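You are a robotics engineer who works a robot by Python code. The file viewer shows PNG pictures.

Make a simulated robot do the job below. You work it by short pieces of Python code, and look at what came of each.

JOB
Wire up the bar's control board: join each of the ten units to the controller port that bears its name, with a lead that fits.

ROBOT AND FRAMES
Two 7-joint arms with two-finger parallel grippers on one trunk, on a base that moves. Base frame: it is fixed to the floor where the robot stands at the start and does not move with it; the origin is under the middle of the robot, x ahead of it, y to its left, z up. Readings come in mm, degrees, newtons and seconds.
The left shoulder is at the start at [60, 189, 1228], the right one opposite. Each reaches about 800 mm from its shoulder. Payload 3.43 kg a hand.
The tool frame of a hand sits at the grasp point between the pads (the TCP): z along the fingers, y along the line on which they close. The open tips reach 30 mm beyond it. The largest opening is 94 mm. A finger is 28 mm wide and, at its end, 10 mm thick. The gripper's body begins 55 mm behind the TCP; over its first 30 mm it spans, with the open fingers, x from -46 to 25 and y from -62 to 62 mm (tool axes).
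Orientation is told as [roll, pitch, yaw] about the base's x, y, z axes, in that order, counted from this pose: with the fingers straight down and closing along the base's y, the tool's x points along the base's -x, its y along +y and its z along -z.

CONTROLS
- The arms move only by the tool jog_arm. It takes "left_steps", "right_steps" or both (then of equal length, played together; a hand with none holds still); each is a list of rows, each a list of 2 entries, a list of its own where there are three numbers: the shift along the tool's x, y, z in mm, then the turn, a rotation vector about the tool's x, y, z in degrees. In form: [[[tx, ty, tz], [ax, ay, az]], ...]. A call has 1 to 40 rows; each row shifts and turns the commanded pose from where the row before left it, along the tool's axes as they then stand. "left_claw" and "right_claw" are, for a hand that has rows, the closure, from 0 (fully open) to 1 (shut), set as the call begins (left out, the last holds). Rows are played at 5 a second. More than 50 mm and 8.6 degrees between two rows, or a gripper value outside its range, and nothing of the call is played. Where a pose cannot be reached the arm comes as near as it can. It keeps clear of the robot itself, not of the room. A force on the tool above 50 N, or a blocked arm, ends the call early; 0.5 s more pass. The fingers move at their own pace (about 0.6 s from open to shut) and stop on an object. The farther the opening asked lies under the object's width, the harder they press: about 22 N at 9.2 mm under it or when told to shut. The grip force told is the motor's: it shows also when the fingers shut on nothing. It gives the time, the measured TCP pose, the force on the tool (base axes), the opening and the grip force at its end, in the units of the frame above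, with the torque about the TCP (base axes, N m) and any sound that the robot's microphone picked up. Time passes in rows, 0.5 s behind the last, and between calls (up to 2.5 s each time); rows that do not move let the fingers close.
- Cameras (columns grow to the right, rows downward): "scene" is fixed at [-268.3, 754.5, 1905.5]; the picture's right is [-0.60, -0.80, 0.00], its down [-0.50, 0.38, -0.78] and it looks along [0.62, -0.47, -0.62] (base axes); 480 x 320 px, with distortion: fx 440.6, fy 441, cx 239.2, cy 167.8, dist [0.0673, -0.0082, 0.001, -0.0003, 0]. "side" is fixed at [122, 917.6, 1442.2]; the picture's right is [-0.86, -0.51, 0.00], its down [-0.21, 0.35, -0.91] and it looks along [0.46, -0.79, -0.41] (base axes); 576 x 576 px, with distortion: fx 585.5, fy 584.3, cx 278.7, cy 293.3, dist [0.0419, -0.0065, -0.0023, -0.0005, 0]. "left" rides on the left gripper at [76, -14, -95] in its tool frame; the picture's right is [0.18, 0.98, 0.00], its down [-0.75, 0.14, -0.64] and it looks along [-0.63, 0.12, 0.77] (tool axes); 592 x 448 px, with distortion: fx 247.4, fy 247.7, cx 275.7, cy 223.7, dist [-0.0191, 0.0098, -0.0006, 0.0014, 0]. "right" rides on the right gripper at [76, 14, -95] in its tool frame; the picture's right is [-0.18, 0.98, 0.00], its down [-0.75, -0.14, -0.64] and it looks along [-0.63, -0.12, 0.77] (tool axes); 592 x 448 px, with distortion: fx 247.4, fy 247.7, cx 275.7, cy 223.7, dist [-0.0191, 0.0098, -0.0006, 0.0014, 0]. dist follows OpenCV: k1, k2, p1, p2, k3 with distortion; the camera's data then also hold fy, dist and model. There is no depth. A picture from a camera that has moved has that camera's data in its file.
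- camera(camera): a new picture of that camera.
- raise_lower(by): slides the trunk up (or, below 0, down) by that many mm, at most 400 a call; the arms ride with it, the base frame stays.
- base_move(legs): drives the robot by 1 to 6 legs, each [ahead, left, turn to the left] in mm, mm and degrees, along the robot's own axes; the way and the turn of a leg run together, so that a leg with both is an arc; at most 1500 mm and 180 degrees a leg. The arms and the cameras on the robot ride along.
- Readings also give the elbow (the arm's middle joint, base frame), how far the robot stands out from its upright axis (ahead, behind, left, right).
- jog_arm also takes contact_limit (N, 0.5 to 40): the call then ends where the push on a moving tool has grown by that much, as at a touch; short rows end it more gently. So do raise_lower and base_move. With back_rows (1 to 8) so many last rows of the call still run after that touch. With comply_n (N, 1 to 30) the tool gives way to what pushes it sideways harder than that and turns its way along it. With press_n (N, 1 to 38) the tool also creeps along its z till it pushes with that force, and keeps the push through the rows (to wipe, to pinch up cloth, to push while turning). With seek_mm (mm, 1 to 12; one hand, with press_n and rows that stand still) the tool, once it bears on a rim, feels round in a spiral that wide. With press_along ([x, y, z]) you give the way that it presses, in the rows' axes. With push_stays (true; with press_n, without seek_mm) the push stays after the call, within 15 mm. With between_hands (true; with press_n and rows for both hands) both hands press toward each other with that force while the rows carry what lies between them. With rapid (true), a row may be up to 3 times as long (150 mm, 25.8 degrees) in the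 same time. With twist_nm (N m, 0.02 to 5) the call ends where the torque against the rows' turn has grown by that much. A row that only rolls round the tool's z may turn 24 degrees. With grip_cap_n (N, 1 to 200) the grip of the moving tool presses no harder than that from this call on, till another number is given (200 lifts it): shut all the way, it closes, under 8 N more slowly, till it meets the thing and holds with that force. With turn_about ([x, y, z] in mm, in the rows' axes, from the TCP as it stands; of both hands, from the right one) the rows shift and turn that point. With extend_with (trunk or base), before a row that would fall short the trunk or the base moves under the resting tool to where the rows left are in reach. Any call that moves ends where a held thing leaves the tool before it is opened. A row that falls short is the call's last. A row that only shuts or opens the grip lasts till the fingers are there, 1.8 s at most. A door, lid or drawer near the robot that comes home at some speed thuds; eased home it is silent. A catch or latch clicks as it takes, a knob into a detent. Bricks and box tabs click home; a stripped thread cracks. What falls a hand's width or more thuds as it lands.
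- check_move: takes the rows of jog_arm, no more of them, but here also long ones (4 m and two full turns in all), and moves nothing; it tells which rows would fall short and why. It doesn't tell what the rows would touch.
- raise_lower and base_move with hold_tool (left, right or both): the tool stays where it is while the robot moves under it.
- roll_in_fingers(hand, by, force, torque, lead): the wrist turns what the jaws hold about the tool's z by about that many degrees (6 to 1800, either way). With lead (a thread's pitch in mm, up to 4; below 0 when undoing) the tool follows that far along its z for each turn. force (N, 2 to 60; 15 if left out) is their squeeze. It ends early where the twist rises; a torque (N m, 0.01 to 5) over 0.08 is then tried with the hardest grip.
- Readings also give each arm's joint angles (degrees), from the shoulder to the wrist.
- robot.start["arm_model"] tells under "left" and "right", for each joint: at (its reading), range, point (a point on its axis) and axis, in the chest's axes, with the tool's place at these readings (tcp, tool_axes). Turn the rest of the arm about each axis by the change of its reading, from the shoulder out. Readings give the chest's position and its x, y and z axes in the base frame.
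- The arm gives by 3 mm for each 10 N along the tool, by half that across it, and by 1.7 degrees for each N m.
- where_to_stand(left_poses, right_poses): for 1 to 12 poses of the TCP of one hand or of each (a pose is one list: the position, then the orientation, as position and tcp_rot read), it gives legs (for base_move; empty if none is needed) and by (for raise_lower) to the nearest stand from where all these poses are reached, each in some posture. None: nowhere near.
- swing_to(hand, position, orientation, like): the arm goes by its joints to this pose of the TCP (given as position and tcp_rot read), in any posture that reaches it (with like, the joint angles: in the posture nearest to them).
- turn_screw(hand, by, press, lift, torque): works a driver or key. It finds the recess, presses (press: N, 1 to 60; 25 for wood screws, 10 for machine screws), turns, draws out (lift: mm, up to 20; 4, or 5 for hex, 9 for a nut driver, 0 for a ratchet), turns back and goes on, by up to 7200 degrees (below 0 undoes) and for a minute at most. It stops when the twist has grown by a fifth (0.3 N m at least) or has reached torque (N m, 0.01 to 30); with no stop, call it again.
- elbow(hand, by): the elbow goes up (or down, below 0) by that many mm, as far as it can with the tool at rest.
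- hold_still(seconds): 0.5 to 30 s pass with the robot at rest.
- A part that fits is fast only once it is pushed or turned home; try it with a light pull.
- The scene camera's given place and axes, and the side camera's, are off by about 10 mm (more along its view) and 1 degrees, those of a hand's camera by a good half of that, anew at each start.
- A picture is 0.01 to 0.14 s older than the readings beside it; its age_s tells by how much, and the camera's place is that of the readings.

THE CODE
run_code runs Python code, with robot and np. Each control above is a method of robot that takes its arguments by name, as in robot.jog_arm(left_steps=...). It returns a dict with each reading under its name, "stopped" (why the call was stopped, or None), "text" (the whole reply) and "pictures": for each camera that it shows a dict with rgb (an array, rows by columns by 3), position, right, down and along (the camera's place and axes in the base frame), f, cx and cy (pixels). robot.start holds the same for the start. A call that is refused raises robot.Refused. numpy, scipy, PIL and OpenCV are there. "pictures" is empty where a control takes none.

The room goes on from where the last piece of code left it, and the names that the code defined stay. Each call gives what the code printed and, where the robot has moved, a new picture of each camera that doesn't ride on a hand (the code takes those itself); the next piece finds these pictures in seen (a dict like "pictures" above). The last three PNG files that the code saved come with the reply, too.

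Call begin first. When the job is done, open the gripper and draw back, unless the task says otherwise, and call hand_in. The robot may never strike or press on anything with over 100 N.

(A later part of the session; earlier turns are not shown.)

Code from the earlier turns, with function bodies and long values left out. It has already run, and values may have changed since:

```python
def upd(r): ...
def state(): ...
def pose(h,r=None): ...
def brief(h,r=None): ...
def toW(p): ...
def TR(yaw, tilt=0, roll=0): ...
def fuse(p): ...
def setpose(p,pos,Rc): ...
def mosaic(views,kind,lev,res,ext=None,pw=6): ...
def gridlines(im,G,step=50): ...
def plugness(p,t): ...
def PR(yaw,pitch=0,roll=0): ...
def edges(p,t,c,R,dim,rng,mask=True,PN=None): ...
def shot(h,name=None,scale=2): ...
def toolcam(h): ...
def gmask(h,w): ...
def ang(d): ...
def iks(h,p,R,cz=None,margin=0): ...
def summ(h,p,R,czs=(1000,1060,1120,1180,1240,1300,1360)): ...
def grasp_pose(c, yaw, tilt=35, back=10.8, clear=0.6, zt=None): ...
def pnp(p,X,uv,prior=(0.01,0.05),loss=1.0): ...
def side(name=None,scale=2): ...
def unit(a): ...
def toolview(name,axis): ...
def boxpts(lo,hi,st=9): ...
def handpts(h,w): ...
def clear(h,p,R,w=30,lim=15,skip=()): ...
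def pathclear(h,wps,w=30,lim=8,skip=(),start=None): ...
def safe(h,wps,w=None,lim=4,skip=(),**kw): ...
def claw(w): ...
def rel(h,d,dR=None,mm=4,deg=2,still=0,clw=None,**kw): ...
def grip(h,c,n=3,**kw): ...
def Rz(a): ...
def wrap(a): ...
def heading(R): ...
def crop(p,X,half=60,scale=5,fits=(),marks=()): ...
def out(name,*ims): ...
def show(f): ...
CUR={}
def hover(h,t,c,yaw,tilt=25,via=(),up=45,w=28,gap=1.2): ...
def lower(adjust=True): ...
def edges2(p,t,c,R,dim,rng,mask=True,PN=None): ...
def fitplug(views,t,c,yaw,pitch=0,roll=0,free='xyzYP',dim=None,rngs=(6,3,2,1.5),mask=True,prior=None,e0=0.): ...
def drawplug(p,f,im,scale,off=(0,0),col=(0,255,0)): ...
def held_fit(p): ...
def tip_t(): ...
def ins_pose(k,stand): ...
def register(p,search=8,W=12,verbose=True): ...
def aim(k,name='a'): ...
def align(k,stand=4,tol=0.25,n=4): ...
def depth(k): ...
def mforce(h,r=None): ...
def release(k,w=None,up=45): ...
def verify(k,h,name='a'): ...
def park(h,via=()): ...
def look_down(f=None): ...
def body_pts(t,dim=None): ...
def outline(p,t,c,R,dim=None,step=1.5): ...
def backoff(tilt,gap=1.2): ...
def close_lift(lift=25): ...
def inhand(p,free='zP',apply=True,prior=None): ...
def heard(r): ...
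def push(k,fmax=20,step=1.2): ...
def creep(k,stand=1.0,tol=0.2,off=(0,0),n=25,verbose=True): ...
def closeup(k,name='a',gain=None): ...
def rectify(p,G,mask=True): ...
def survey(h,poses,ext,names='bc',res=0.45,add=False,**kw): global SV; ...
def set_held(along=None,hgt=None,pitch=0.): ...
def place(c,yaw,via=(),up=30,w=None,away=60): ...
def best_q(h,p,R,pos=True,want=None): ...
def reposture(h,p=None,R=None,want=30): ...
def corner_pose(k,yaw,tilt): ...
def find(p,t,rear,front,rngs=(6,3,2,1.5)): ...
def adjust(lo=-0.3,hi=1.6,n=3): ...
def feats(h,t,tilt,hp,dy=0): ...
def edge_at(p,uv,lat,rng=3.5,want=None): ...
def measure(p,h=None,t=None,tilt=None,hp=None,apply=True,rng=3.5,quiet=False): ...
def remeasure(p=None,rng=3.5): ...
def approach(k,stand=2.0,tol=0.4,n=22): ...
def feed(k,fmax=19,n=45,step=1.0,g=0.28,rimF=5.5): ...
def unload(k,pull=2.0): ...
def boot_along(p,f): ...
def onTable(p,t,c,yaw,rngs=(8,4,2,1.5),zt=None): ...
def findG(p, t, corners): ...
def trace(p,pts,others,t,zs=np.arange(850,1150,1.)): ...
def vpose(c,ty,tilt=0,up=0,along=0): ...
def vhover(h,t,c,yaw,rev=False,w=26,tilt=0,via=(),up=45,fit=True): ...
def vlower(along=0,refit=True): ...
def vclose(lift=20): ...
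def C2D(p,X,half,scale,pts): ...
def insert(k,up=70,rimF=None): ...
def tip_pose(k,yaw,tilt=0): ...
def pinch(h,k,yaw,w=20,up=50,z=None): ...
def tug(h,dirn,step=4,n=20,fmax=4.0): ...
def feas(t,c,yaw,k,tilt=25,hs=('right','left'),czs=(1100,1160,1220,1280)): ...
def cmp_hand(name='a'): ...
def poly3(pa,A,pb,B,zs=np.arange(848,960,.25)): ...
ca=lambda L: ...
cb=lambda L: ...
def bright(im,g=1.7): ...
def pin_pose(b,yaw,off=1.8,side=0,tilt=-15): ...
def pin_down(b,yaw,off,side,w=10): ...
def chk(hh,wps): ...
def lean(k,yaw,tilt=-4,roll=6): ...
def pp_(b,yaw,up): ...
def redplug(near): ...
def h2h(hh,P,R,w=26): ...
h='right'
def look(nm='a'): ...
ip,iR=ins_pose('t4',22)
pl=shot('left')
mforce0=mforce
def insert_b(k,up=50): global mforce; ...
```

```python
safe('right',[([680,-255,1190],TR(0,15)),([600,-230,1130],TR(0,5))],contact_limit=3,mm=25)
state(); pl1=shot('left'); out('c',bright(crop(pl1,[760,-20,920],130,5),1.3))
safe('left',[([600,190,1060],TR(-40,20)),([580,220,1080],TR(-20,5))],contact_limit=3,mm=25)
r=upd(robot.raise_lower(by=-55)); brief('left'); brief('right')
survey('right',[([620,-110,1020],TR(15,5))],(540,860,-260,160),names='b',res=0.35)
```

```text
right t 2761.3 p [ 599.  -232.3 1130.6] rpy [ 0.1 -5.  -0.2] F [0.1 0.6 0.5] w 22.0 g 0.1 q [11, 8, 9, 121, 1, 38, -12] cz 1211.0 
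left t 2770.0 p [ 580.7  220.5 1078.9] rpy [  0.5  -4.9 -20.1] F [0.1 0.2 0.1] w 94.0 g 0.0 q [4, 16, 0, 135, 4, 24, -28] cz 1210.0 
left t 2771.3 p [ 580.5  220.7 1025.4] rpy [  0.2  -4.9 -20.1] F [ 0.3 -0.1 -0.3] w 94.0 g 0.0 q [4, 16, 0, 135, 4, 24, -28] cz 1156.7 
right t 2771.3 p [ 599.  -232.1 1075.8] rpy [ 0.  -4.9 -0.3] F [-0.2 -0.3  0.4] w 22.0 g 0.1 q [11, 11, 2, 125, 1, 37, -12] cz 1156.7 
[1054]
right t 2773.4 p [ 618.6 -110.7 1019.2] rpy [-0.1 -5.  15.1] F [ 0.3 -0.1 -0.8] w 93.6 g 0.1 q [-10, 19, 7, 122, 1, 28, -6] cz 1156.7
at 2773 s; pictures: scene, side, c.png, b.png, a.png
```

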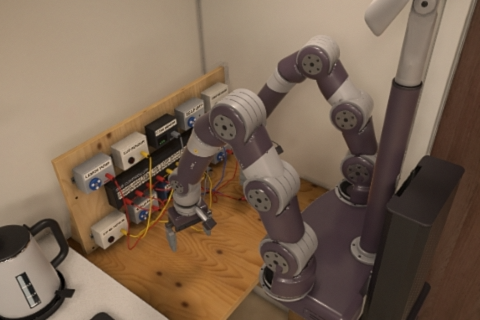

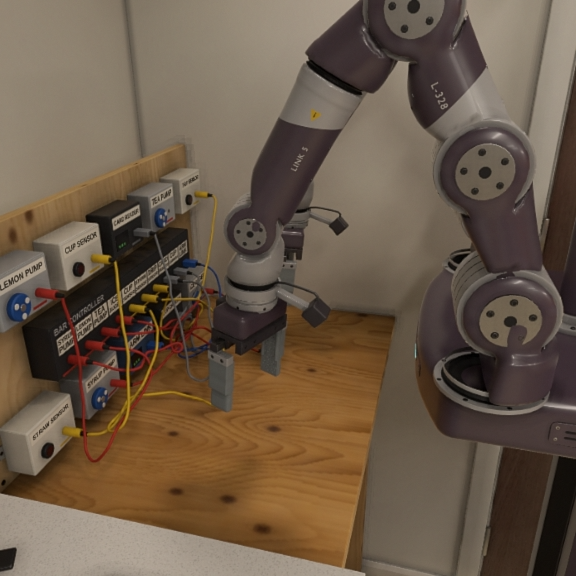

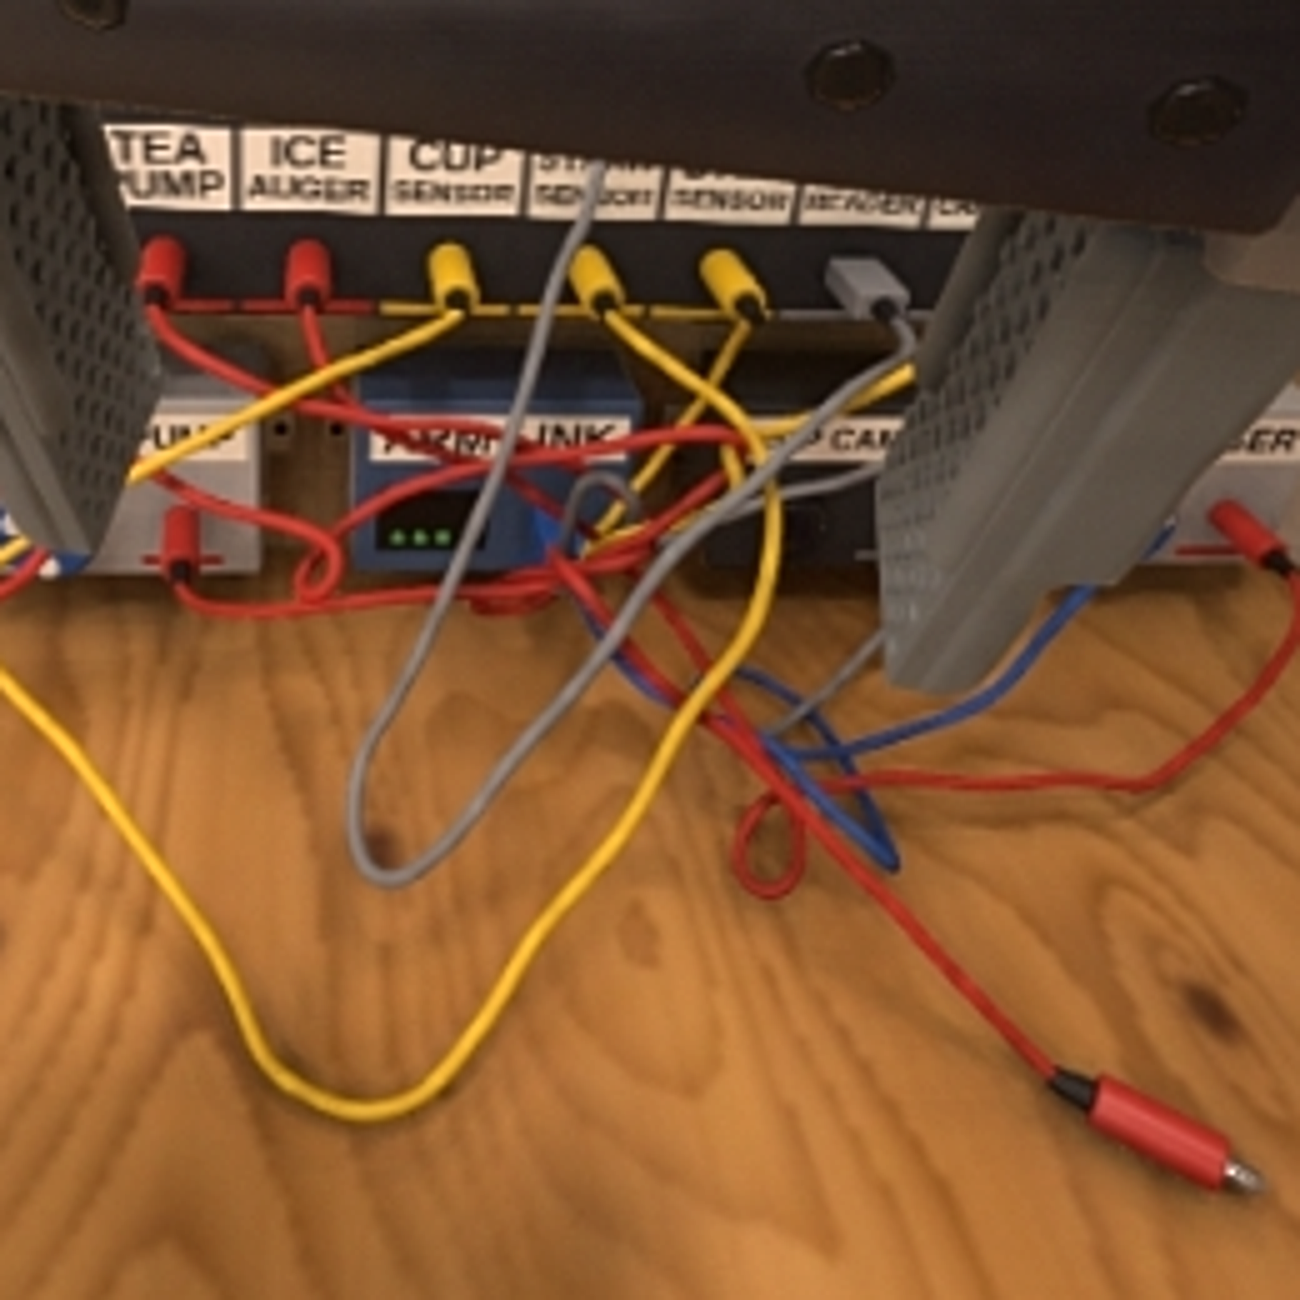

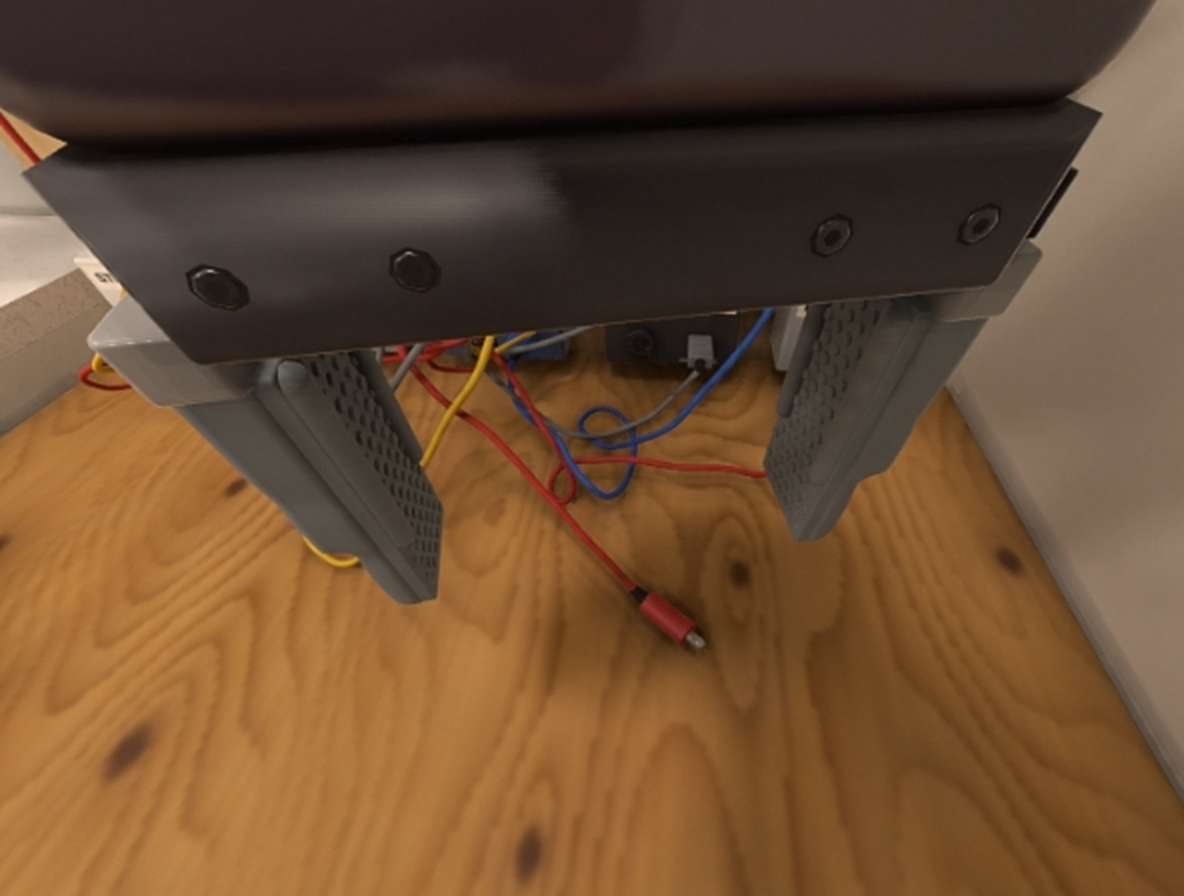

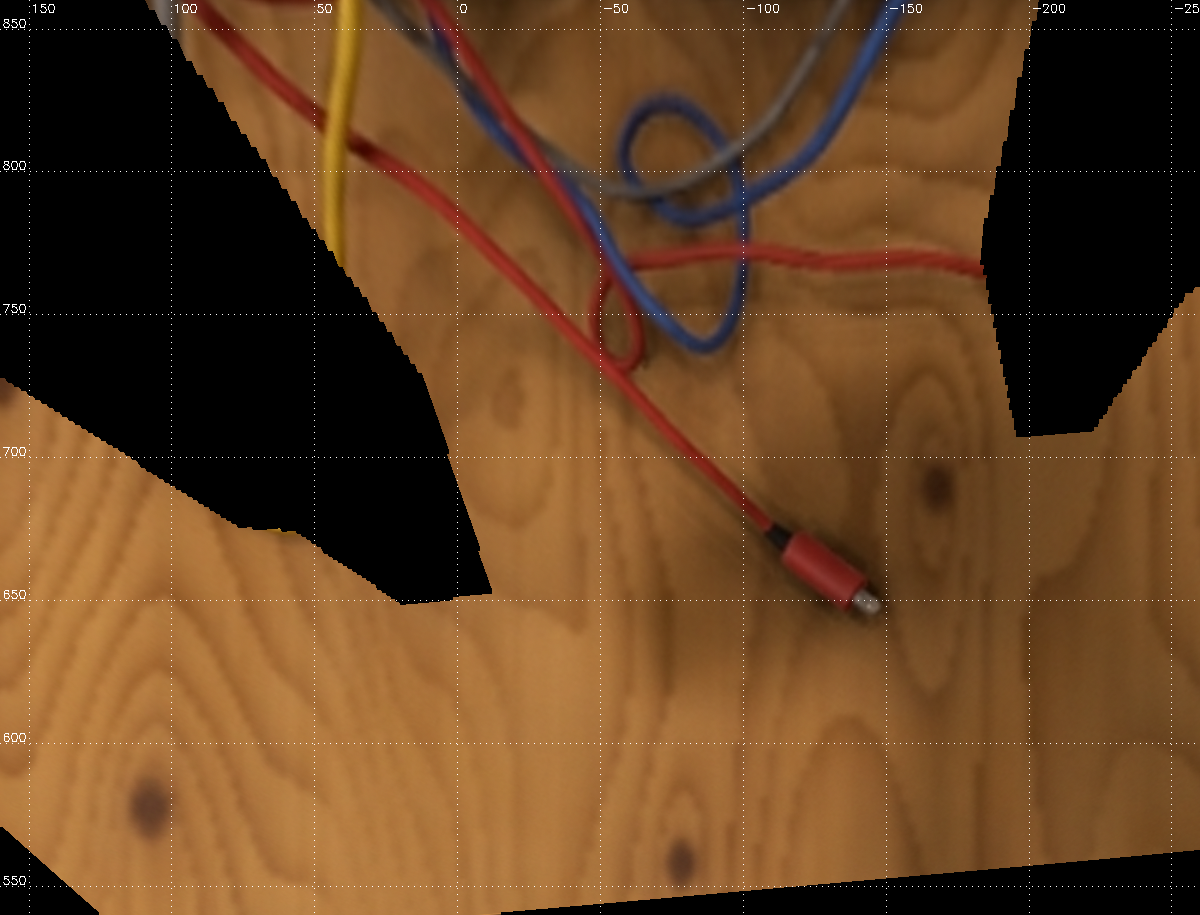

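```python
K=np.array([765,0,930.]); KV=[]
safe('right',[([680,-150,1000],TR(55,15))],contact_limit=3,quiet=True,mm=20); brief('right'); state(); KV.append(shot('right'))
safe('right',[([650,-70,1030],TR(25,15))],contact_limit=3,quiet=True,mm=20); state(); KV.append(shot('right'))
safe('right',[([610,-170,1040],TR(0,5))],contact_limit=3,quiet=True,mm=20)
safe('left',[([680,130,1030],TR(-50,15))],contact_limit=3,quiet=True,mm=20); brief('left'); state(); KV.append(shot('left'))
for n,p in zip('cba',KV): out(n,bright(crop(p,K,105,6),1.5))
```

```text
right t 2776.8 p [ 679.9 -147.9  998.9] rpy [  0.2 -15.1  55.1] F [ 0.7  0.9 -0.4] w 93.6 g 0.1 q [3, 26, 11, 109, 28, 28, -82] cz 1155.4 
left t 2792.7 p [ 679.9  129.7 1030.1] rpy [ -0.2 -15.2 -49.8] F [ 0.   0.9 -0.4] w 94.0 g 0.0 q [-5, 27, 0, 116, 24, 28, -65] cz 1156.4
at 2793 s; pictures: scene, side, c.png, b.png, a.png
```

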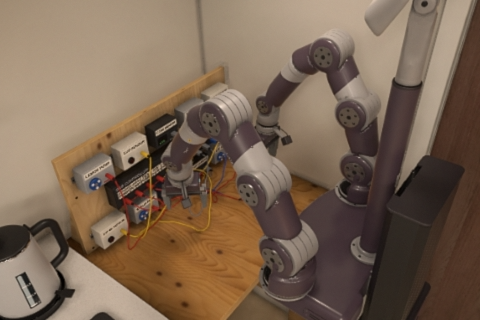

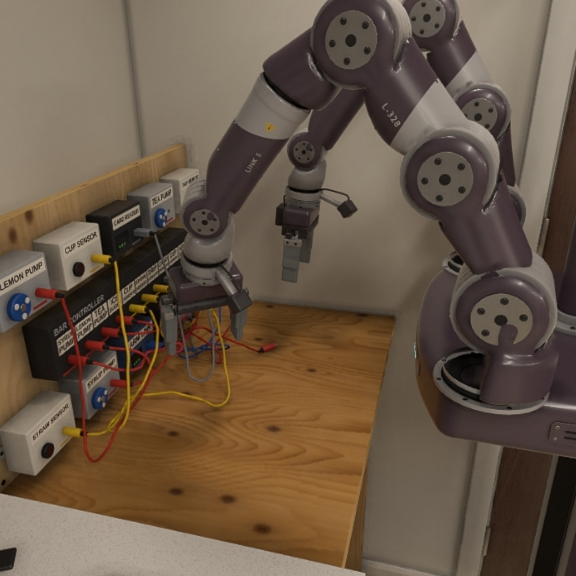

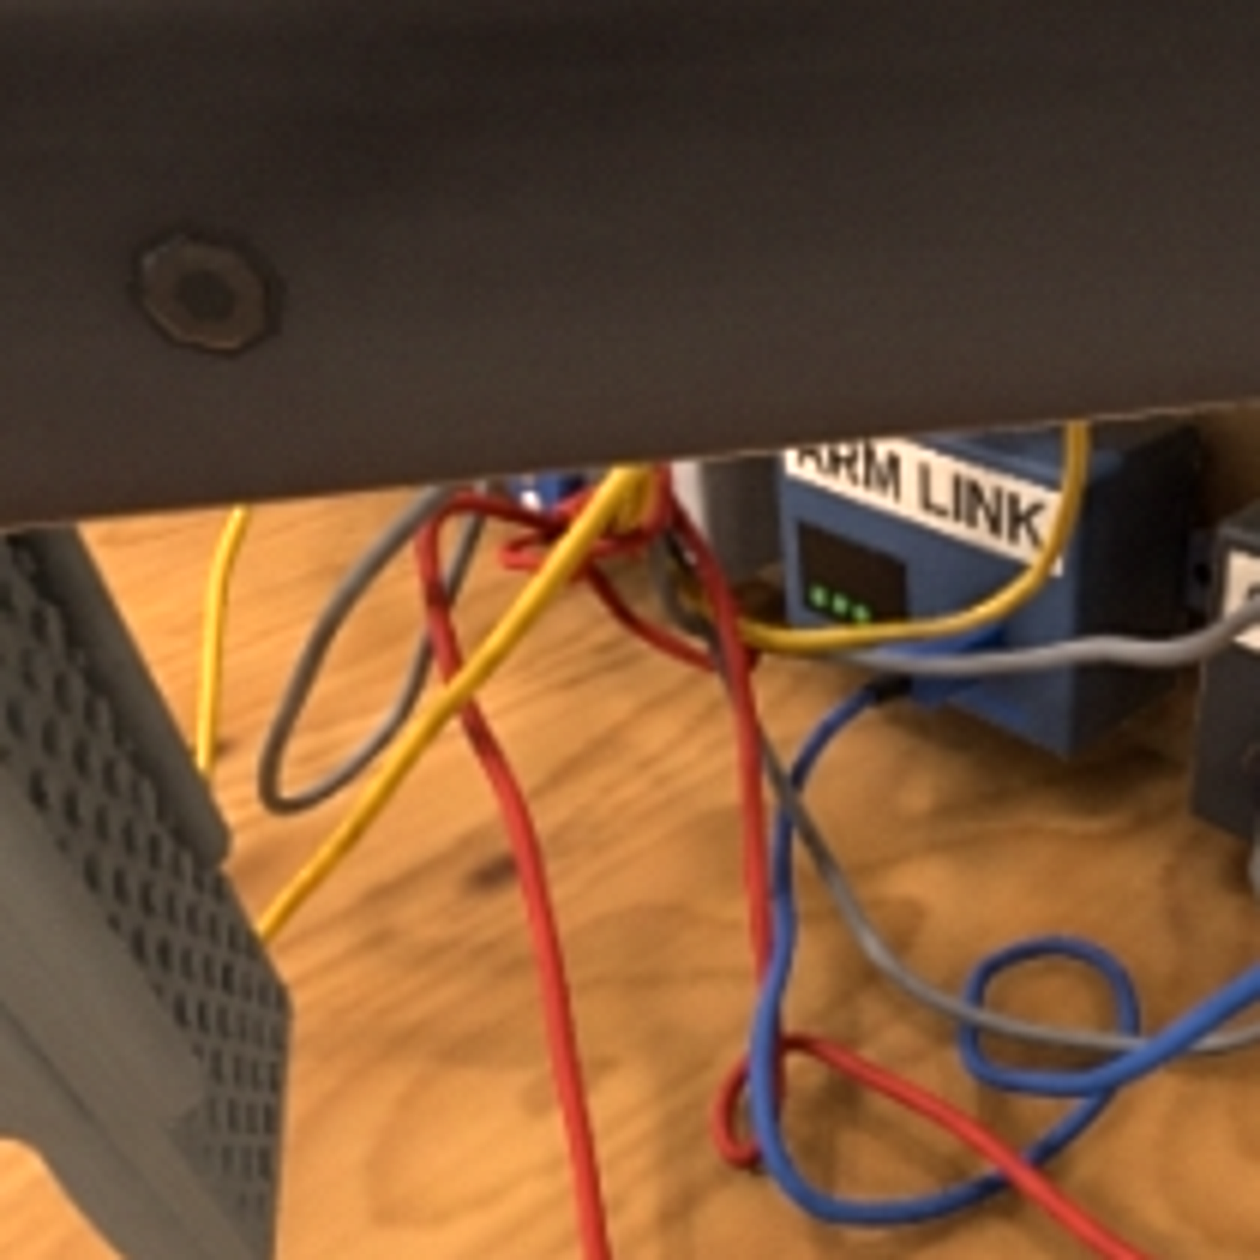

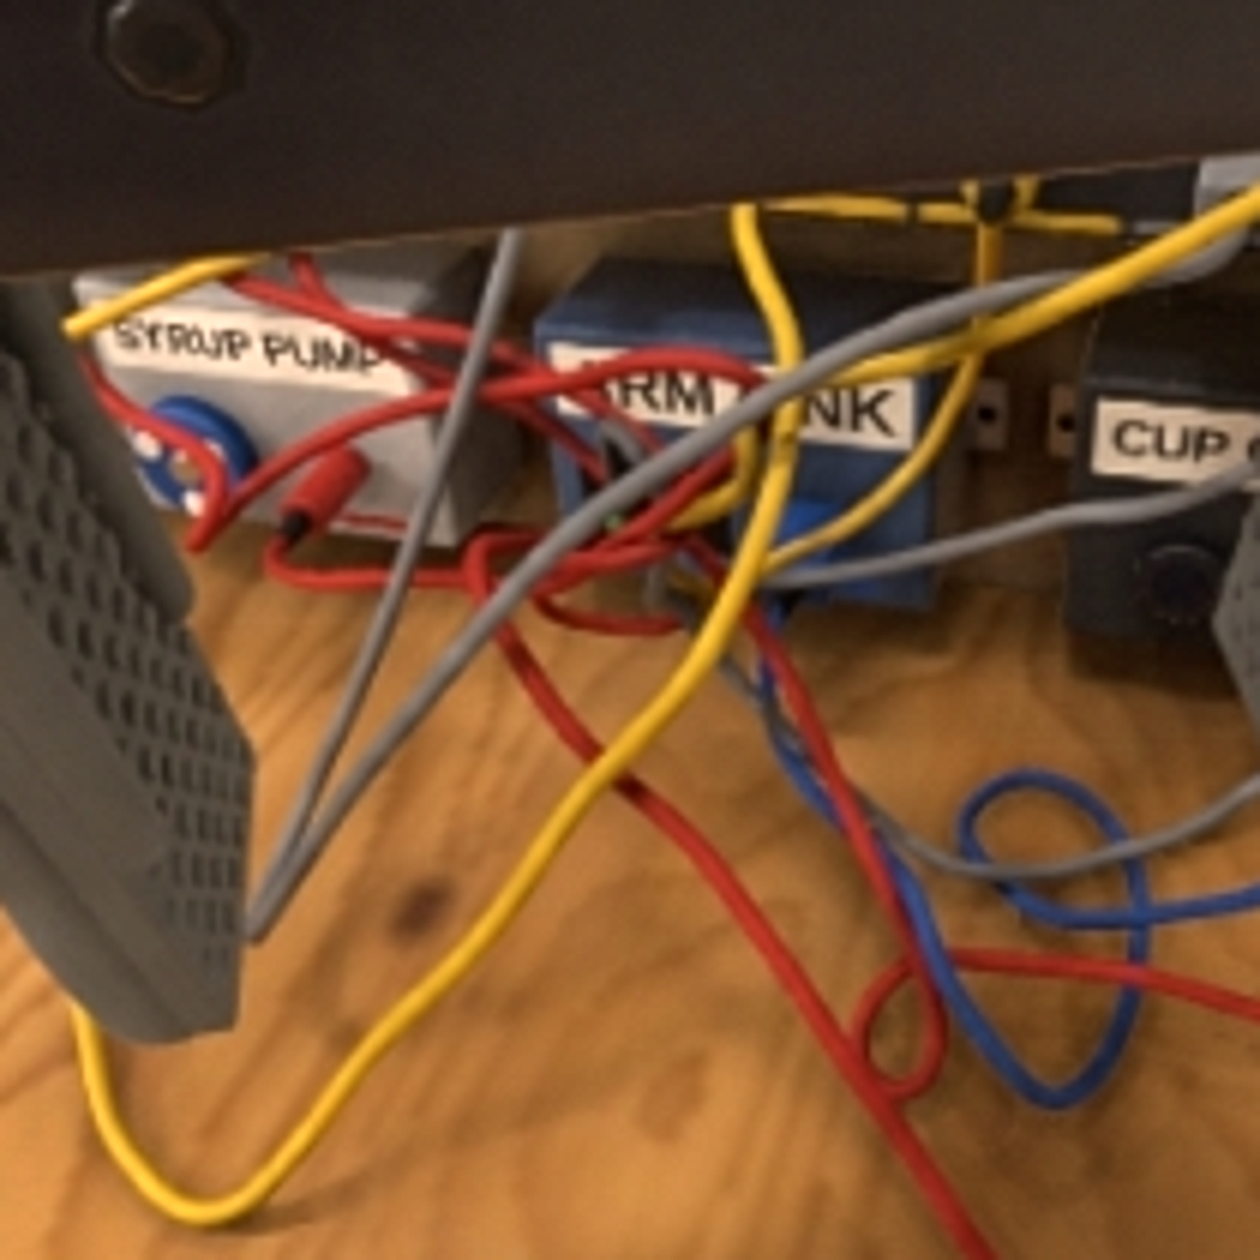

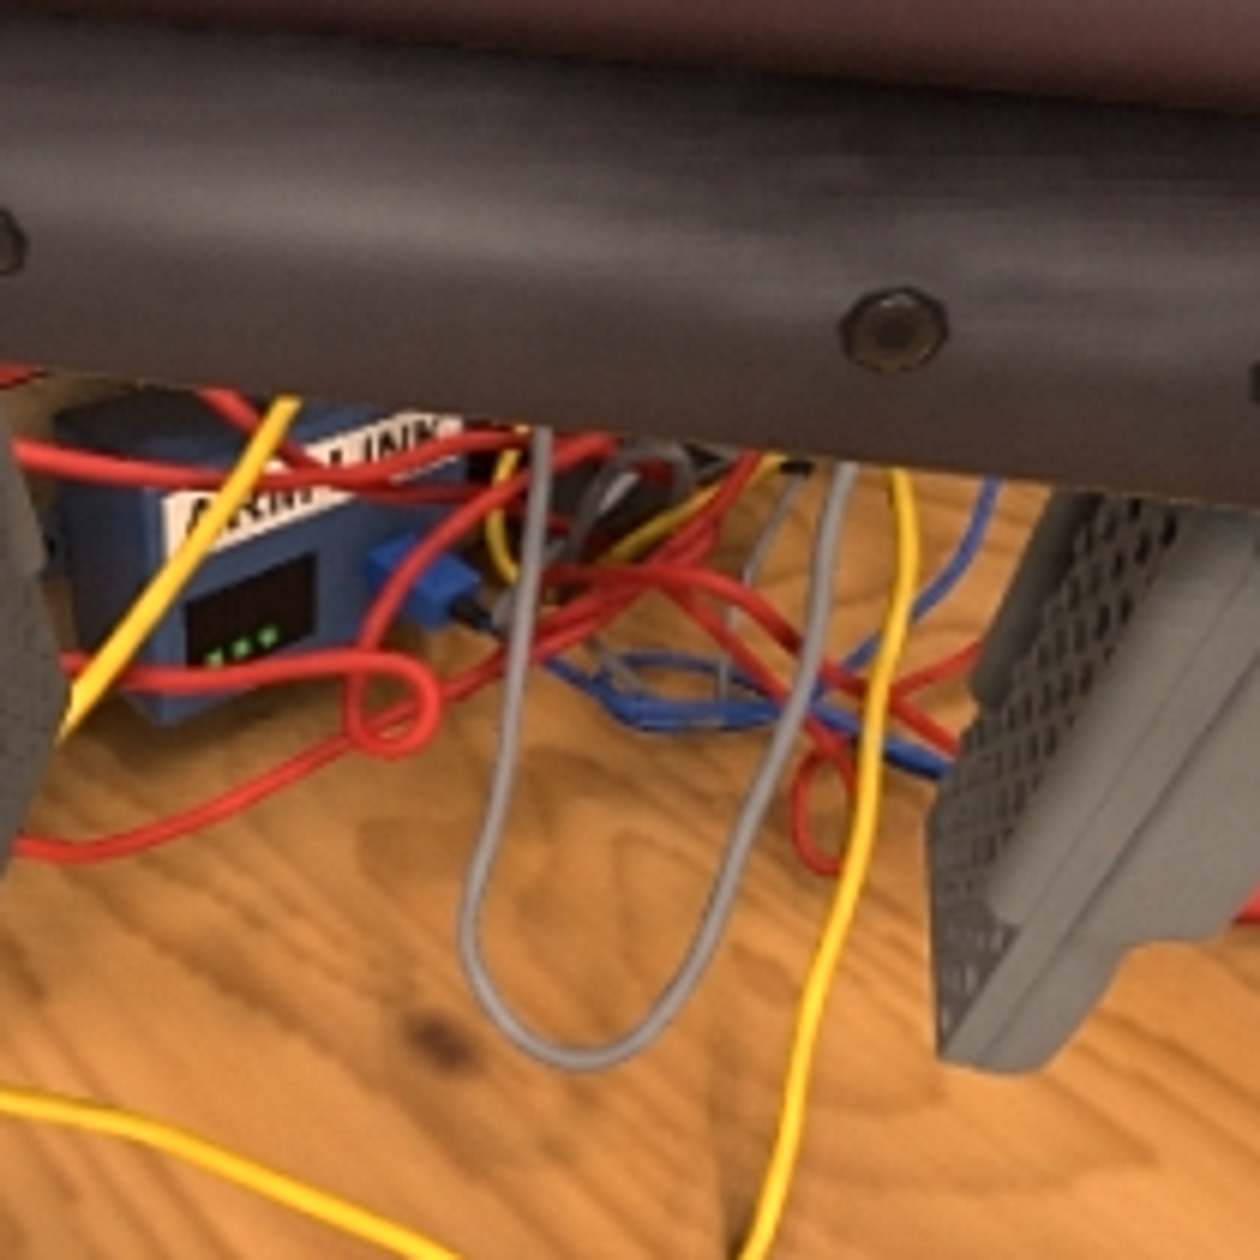

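```python
safe('left',[([620,170,1060],TR(-35,15))],contact_limit=3,quiet=True,mm=25); brief('left')
h='right'; CUR['name']='RD2'
vhover(h,'R',[660,-128],-123,rev=True,w=24,via=[([630,-150,1000],TR(40,0))])
```

```text
left t 2796.7 p [ 621.   171.3 1060.5] rpy [  0.2 -15.2 -35.2] F [-0.6  0.8  0.5] w 94.0 g 0.1 q [-1, 14, 0, 130, 20, 24, -52] cz 1154.6 
clear [(1.1, 'finger', 'table')]
right t 2799.5 p [ 659.4 -129.9  925.8] rpy [-0.1  0.2 56.7] F [-0.1 -0.1  0.1] w 23.9 g 0.1 q [-6, 37, 11, 107, 0, 25, -50] cz 1154.6 
c [ 659.5 -128.1  856.2] yaw -128.0 pitch 0.0 rms 0.57 n [(1058, 0.61)]
at 2800 s; pictures: scene, side, a.png, b.png
```

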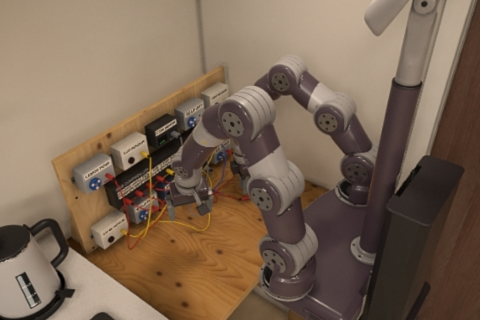

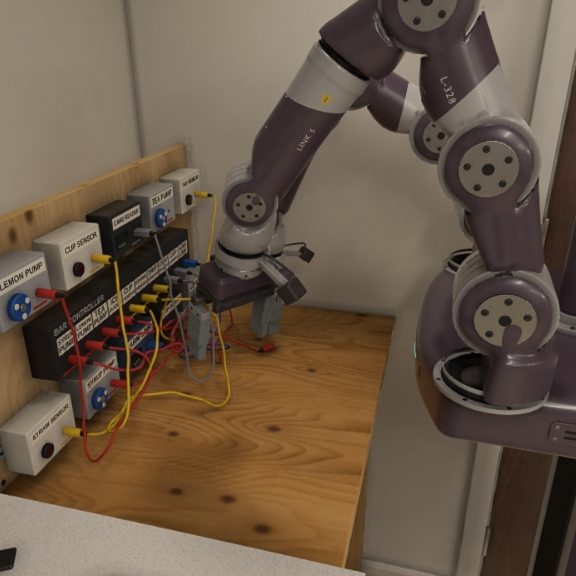

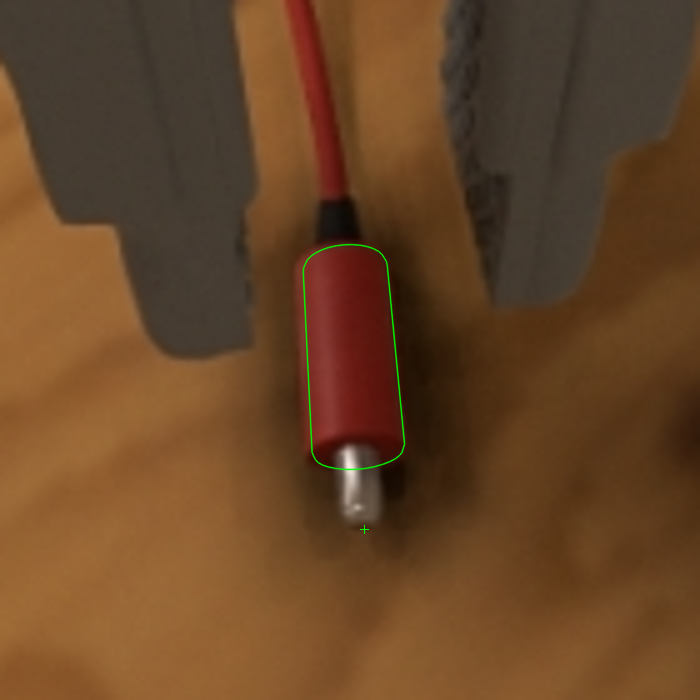

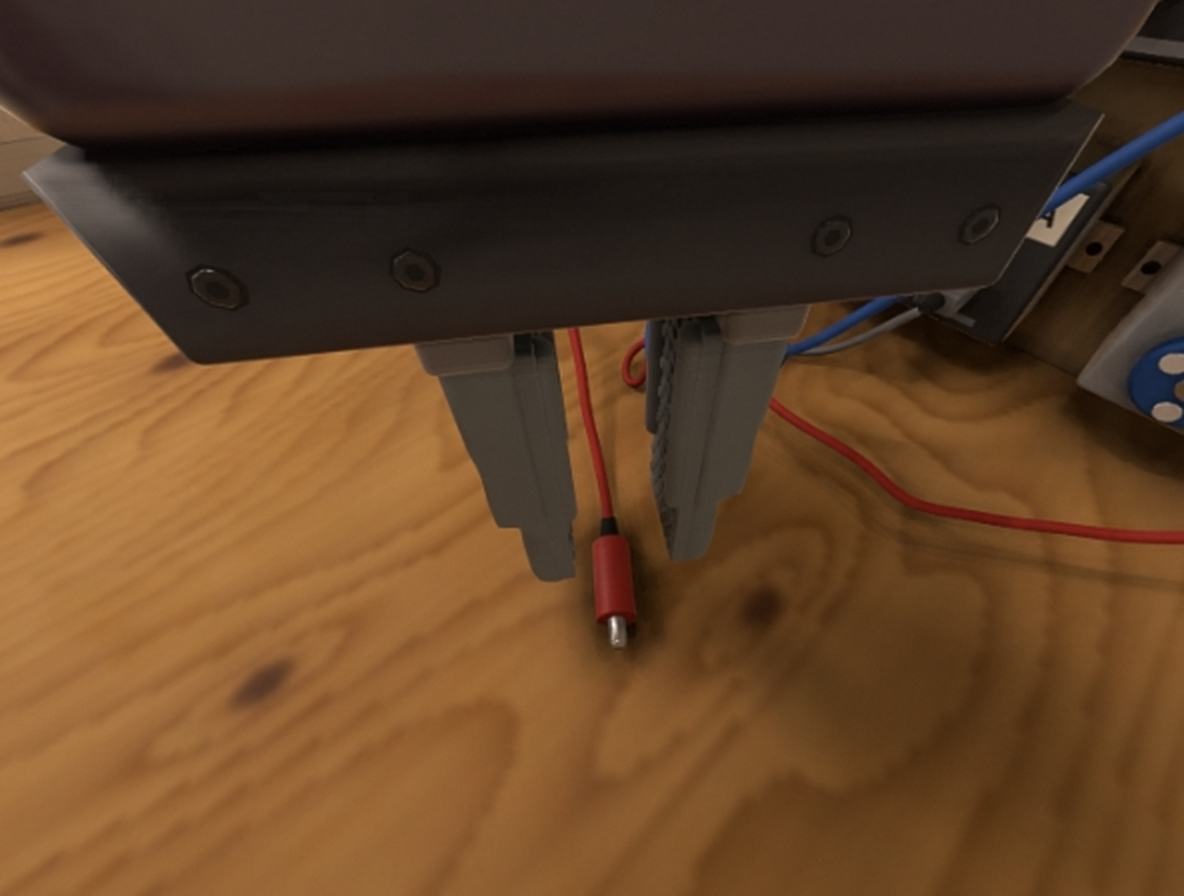

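```python
vlower(along=-2); vclose(15)
```

```text
17 up c [ 659.  -128.4  856.2] yaw -129.1 pitch 0.0 rms 0.76 n [(1059, 0.81)]
right t 2805.8 p [ 658.4 -129.7  880.6] rpy [-0.1  0.  52.3] F [-1.7 -0.6  2.1] w 23.8 g 0.1 q [-6, 43, 14, 104, 0, 19, -46] cz 1155.5 STOP: stopped in row 9 (right hand): the force on the tool changed by as much as was asked; the commanded pose now lies on the row's line, as far along as the tool got
tip z [ 658.2 -130.1   -0.7]
right t 2808.3 p [ 658.1 -129.7  881. ] rpy [-0.  -0.1 52.4] F [ 0.2 -0.4 -0.6] w 12.0 g 21.8 q [-6, 43, 14, 104, 0, 19, -46] cz 1155.5 
right t 2810.2 p [ 658.3 -131.   894.3] rpy [-0.  -0.1 52.4] F [ 0.1 -0.   0.4] w 12.0 g 21.8 q [-6, 41, 13, 105, 0, 21, -47] cz 1155.5
at 2810 s; pictures: scene, side, a.png, c.png, b.png
```

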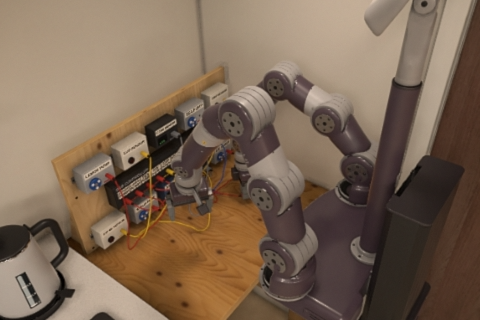

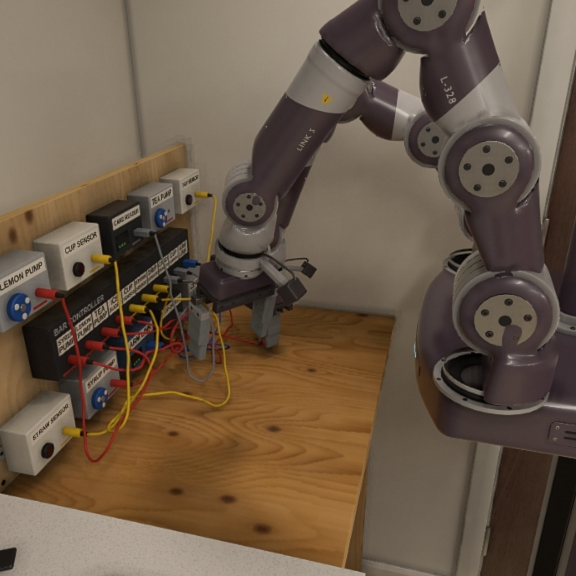

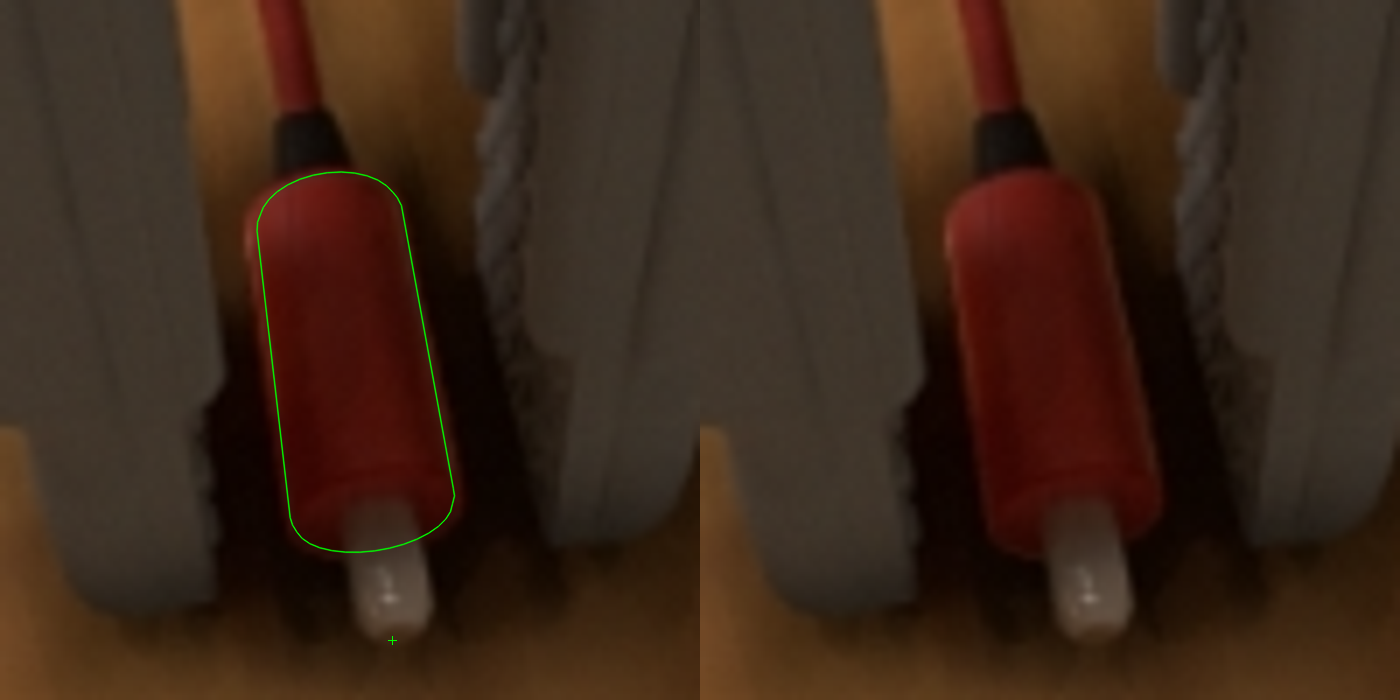

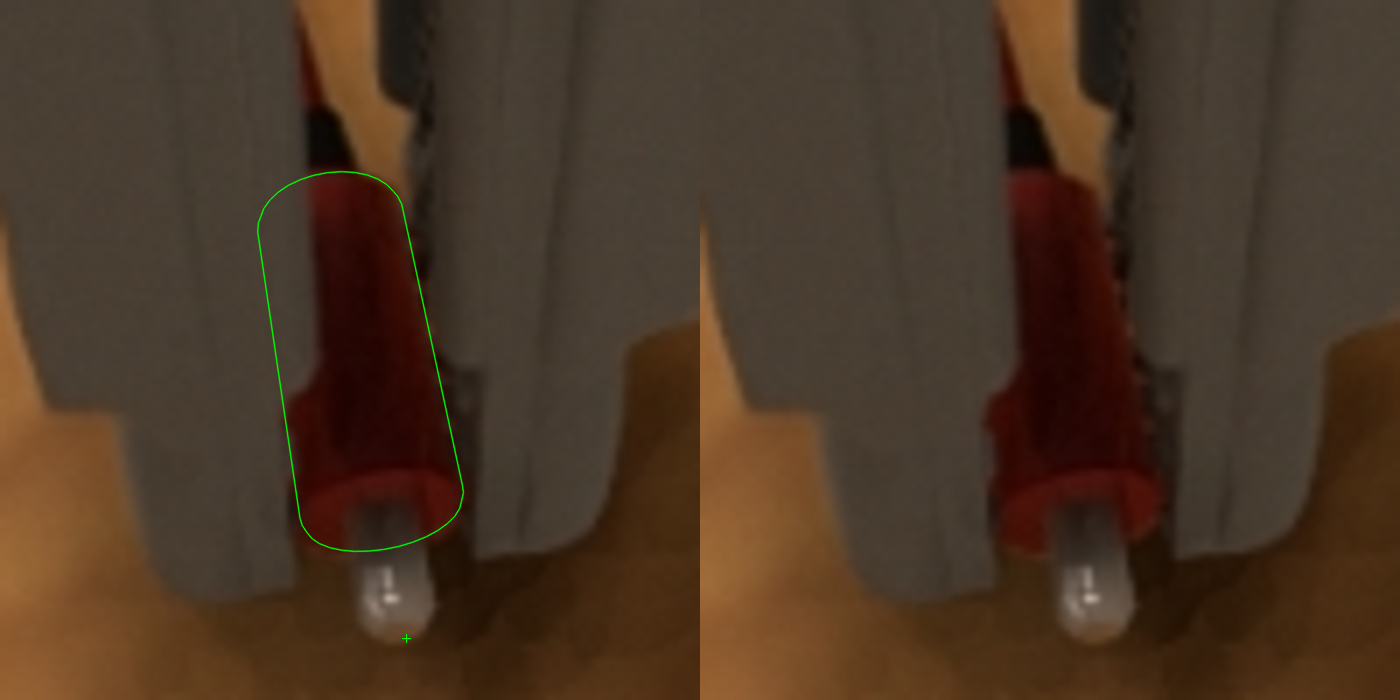

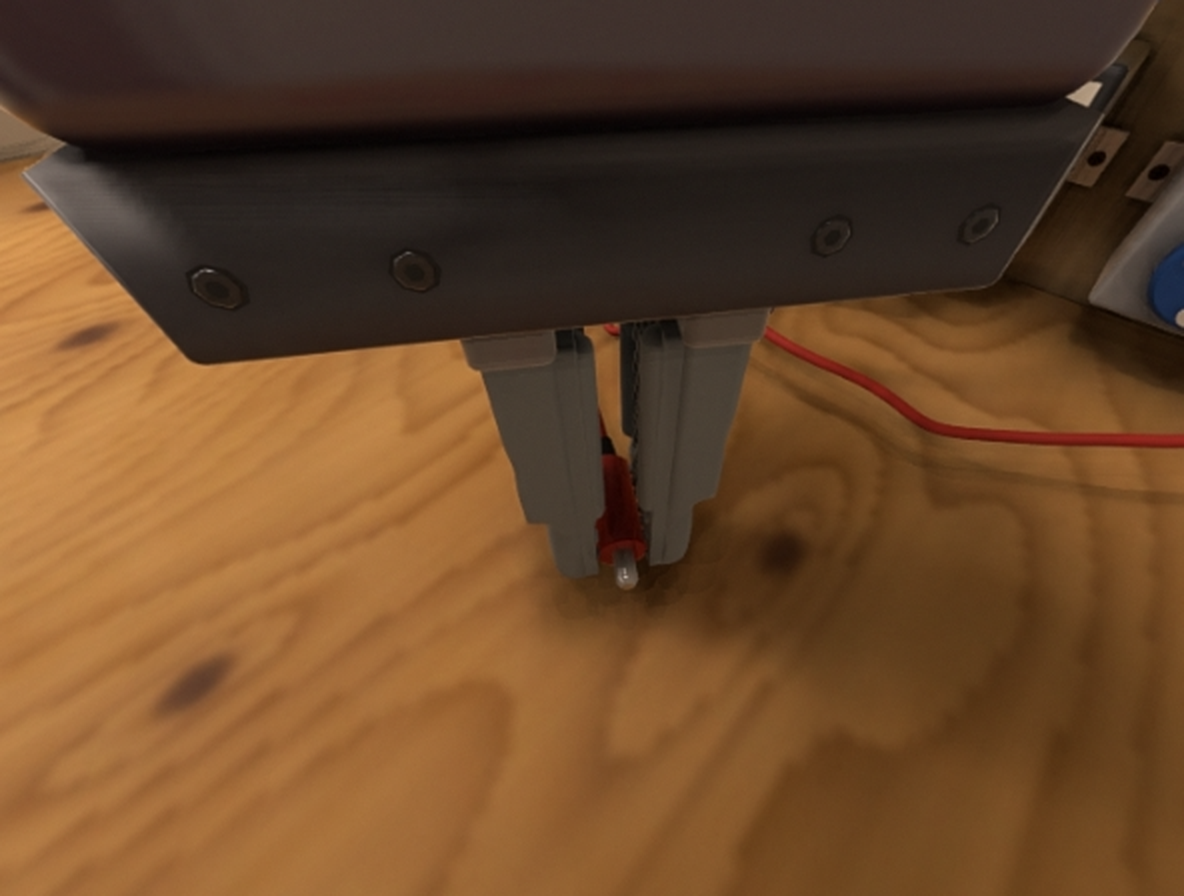

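```python
safe('left',[([635,90,1070],TR(-22,20))],contact_limit=3,quiet=True,mm=25); brief('left')
K=np.array([765,0,935.])
def lookK(nm):
    state(); pl=shot('left'); out(nm,bright(crop(pl,K,110,5),1.4)); return pl
def rest(h,s=1.0):
    upd(robot.hold_still(seconds=s)); return mforce(h)
safe(h,[([672,-140,975],TR(60,0))],contact_limit=2.5,mm=15); print(rest(h).round(2)); lookK('c')
d=unit(np.array([-0.25,-0.9,0.35]))
for i in range(6):
    r=rel(h,d*12,mm=6,contact_limit=2.5); F=rest(h); print(i,pose(h)[0].round(0),F.round(2),round(np.linalg.norm(F),2),r['stopped'],heard(r))
    if np.linalg.norm(F)>2.3 or r['stopped']: break
lookK('a')
```

```text
left t 2814.1 p [ 635.5   88.7 1070.3] rpy [  0.  -19.8 -22.1] F [-0.7 -0.9  0.2] w 94.0 g 0.0 q [-17, 14, -1, 129, 5, 18, -10] cz 1155.5 
right t 2817.9 p [ 671.8 -139.6  976.1] rpy [ 0.1  0.  59.7] F [-0.3 -0.7 -0.1] w 12.0 g 22.0 q [-5, 32, 9, 105, 0, 34, -55] cz 1155.5 
[ 0.26 -0.31 -0.09]
0 [ 670. -150.  981.] [ 0.11 -0.24 -0.25] 0.36 None []
1 [ 666. -159.  985.] [-0.    0.26  0.02] 0.26 None []
2 [ 663. -172.  990.] [ 0.01  0.18 -0.29] 0.34 None []
3 [ 661. -183.  993.] [ 0.16  0.15 -0.2 ] 0.3 None []
4 [ 658. -193.  996.] [-0.16  0.53 -0.14] 0.57 None []
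5 [ 654. -202. 1003.] [0.64 0.26 0.03] 0.69 None []
at 2832 s; pictures: scene, side, c.png, a.png
```

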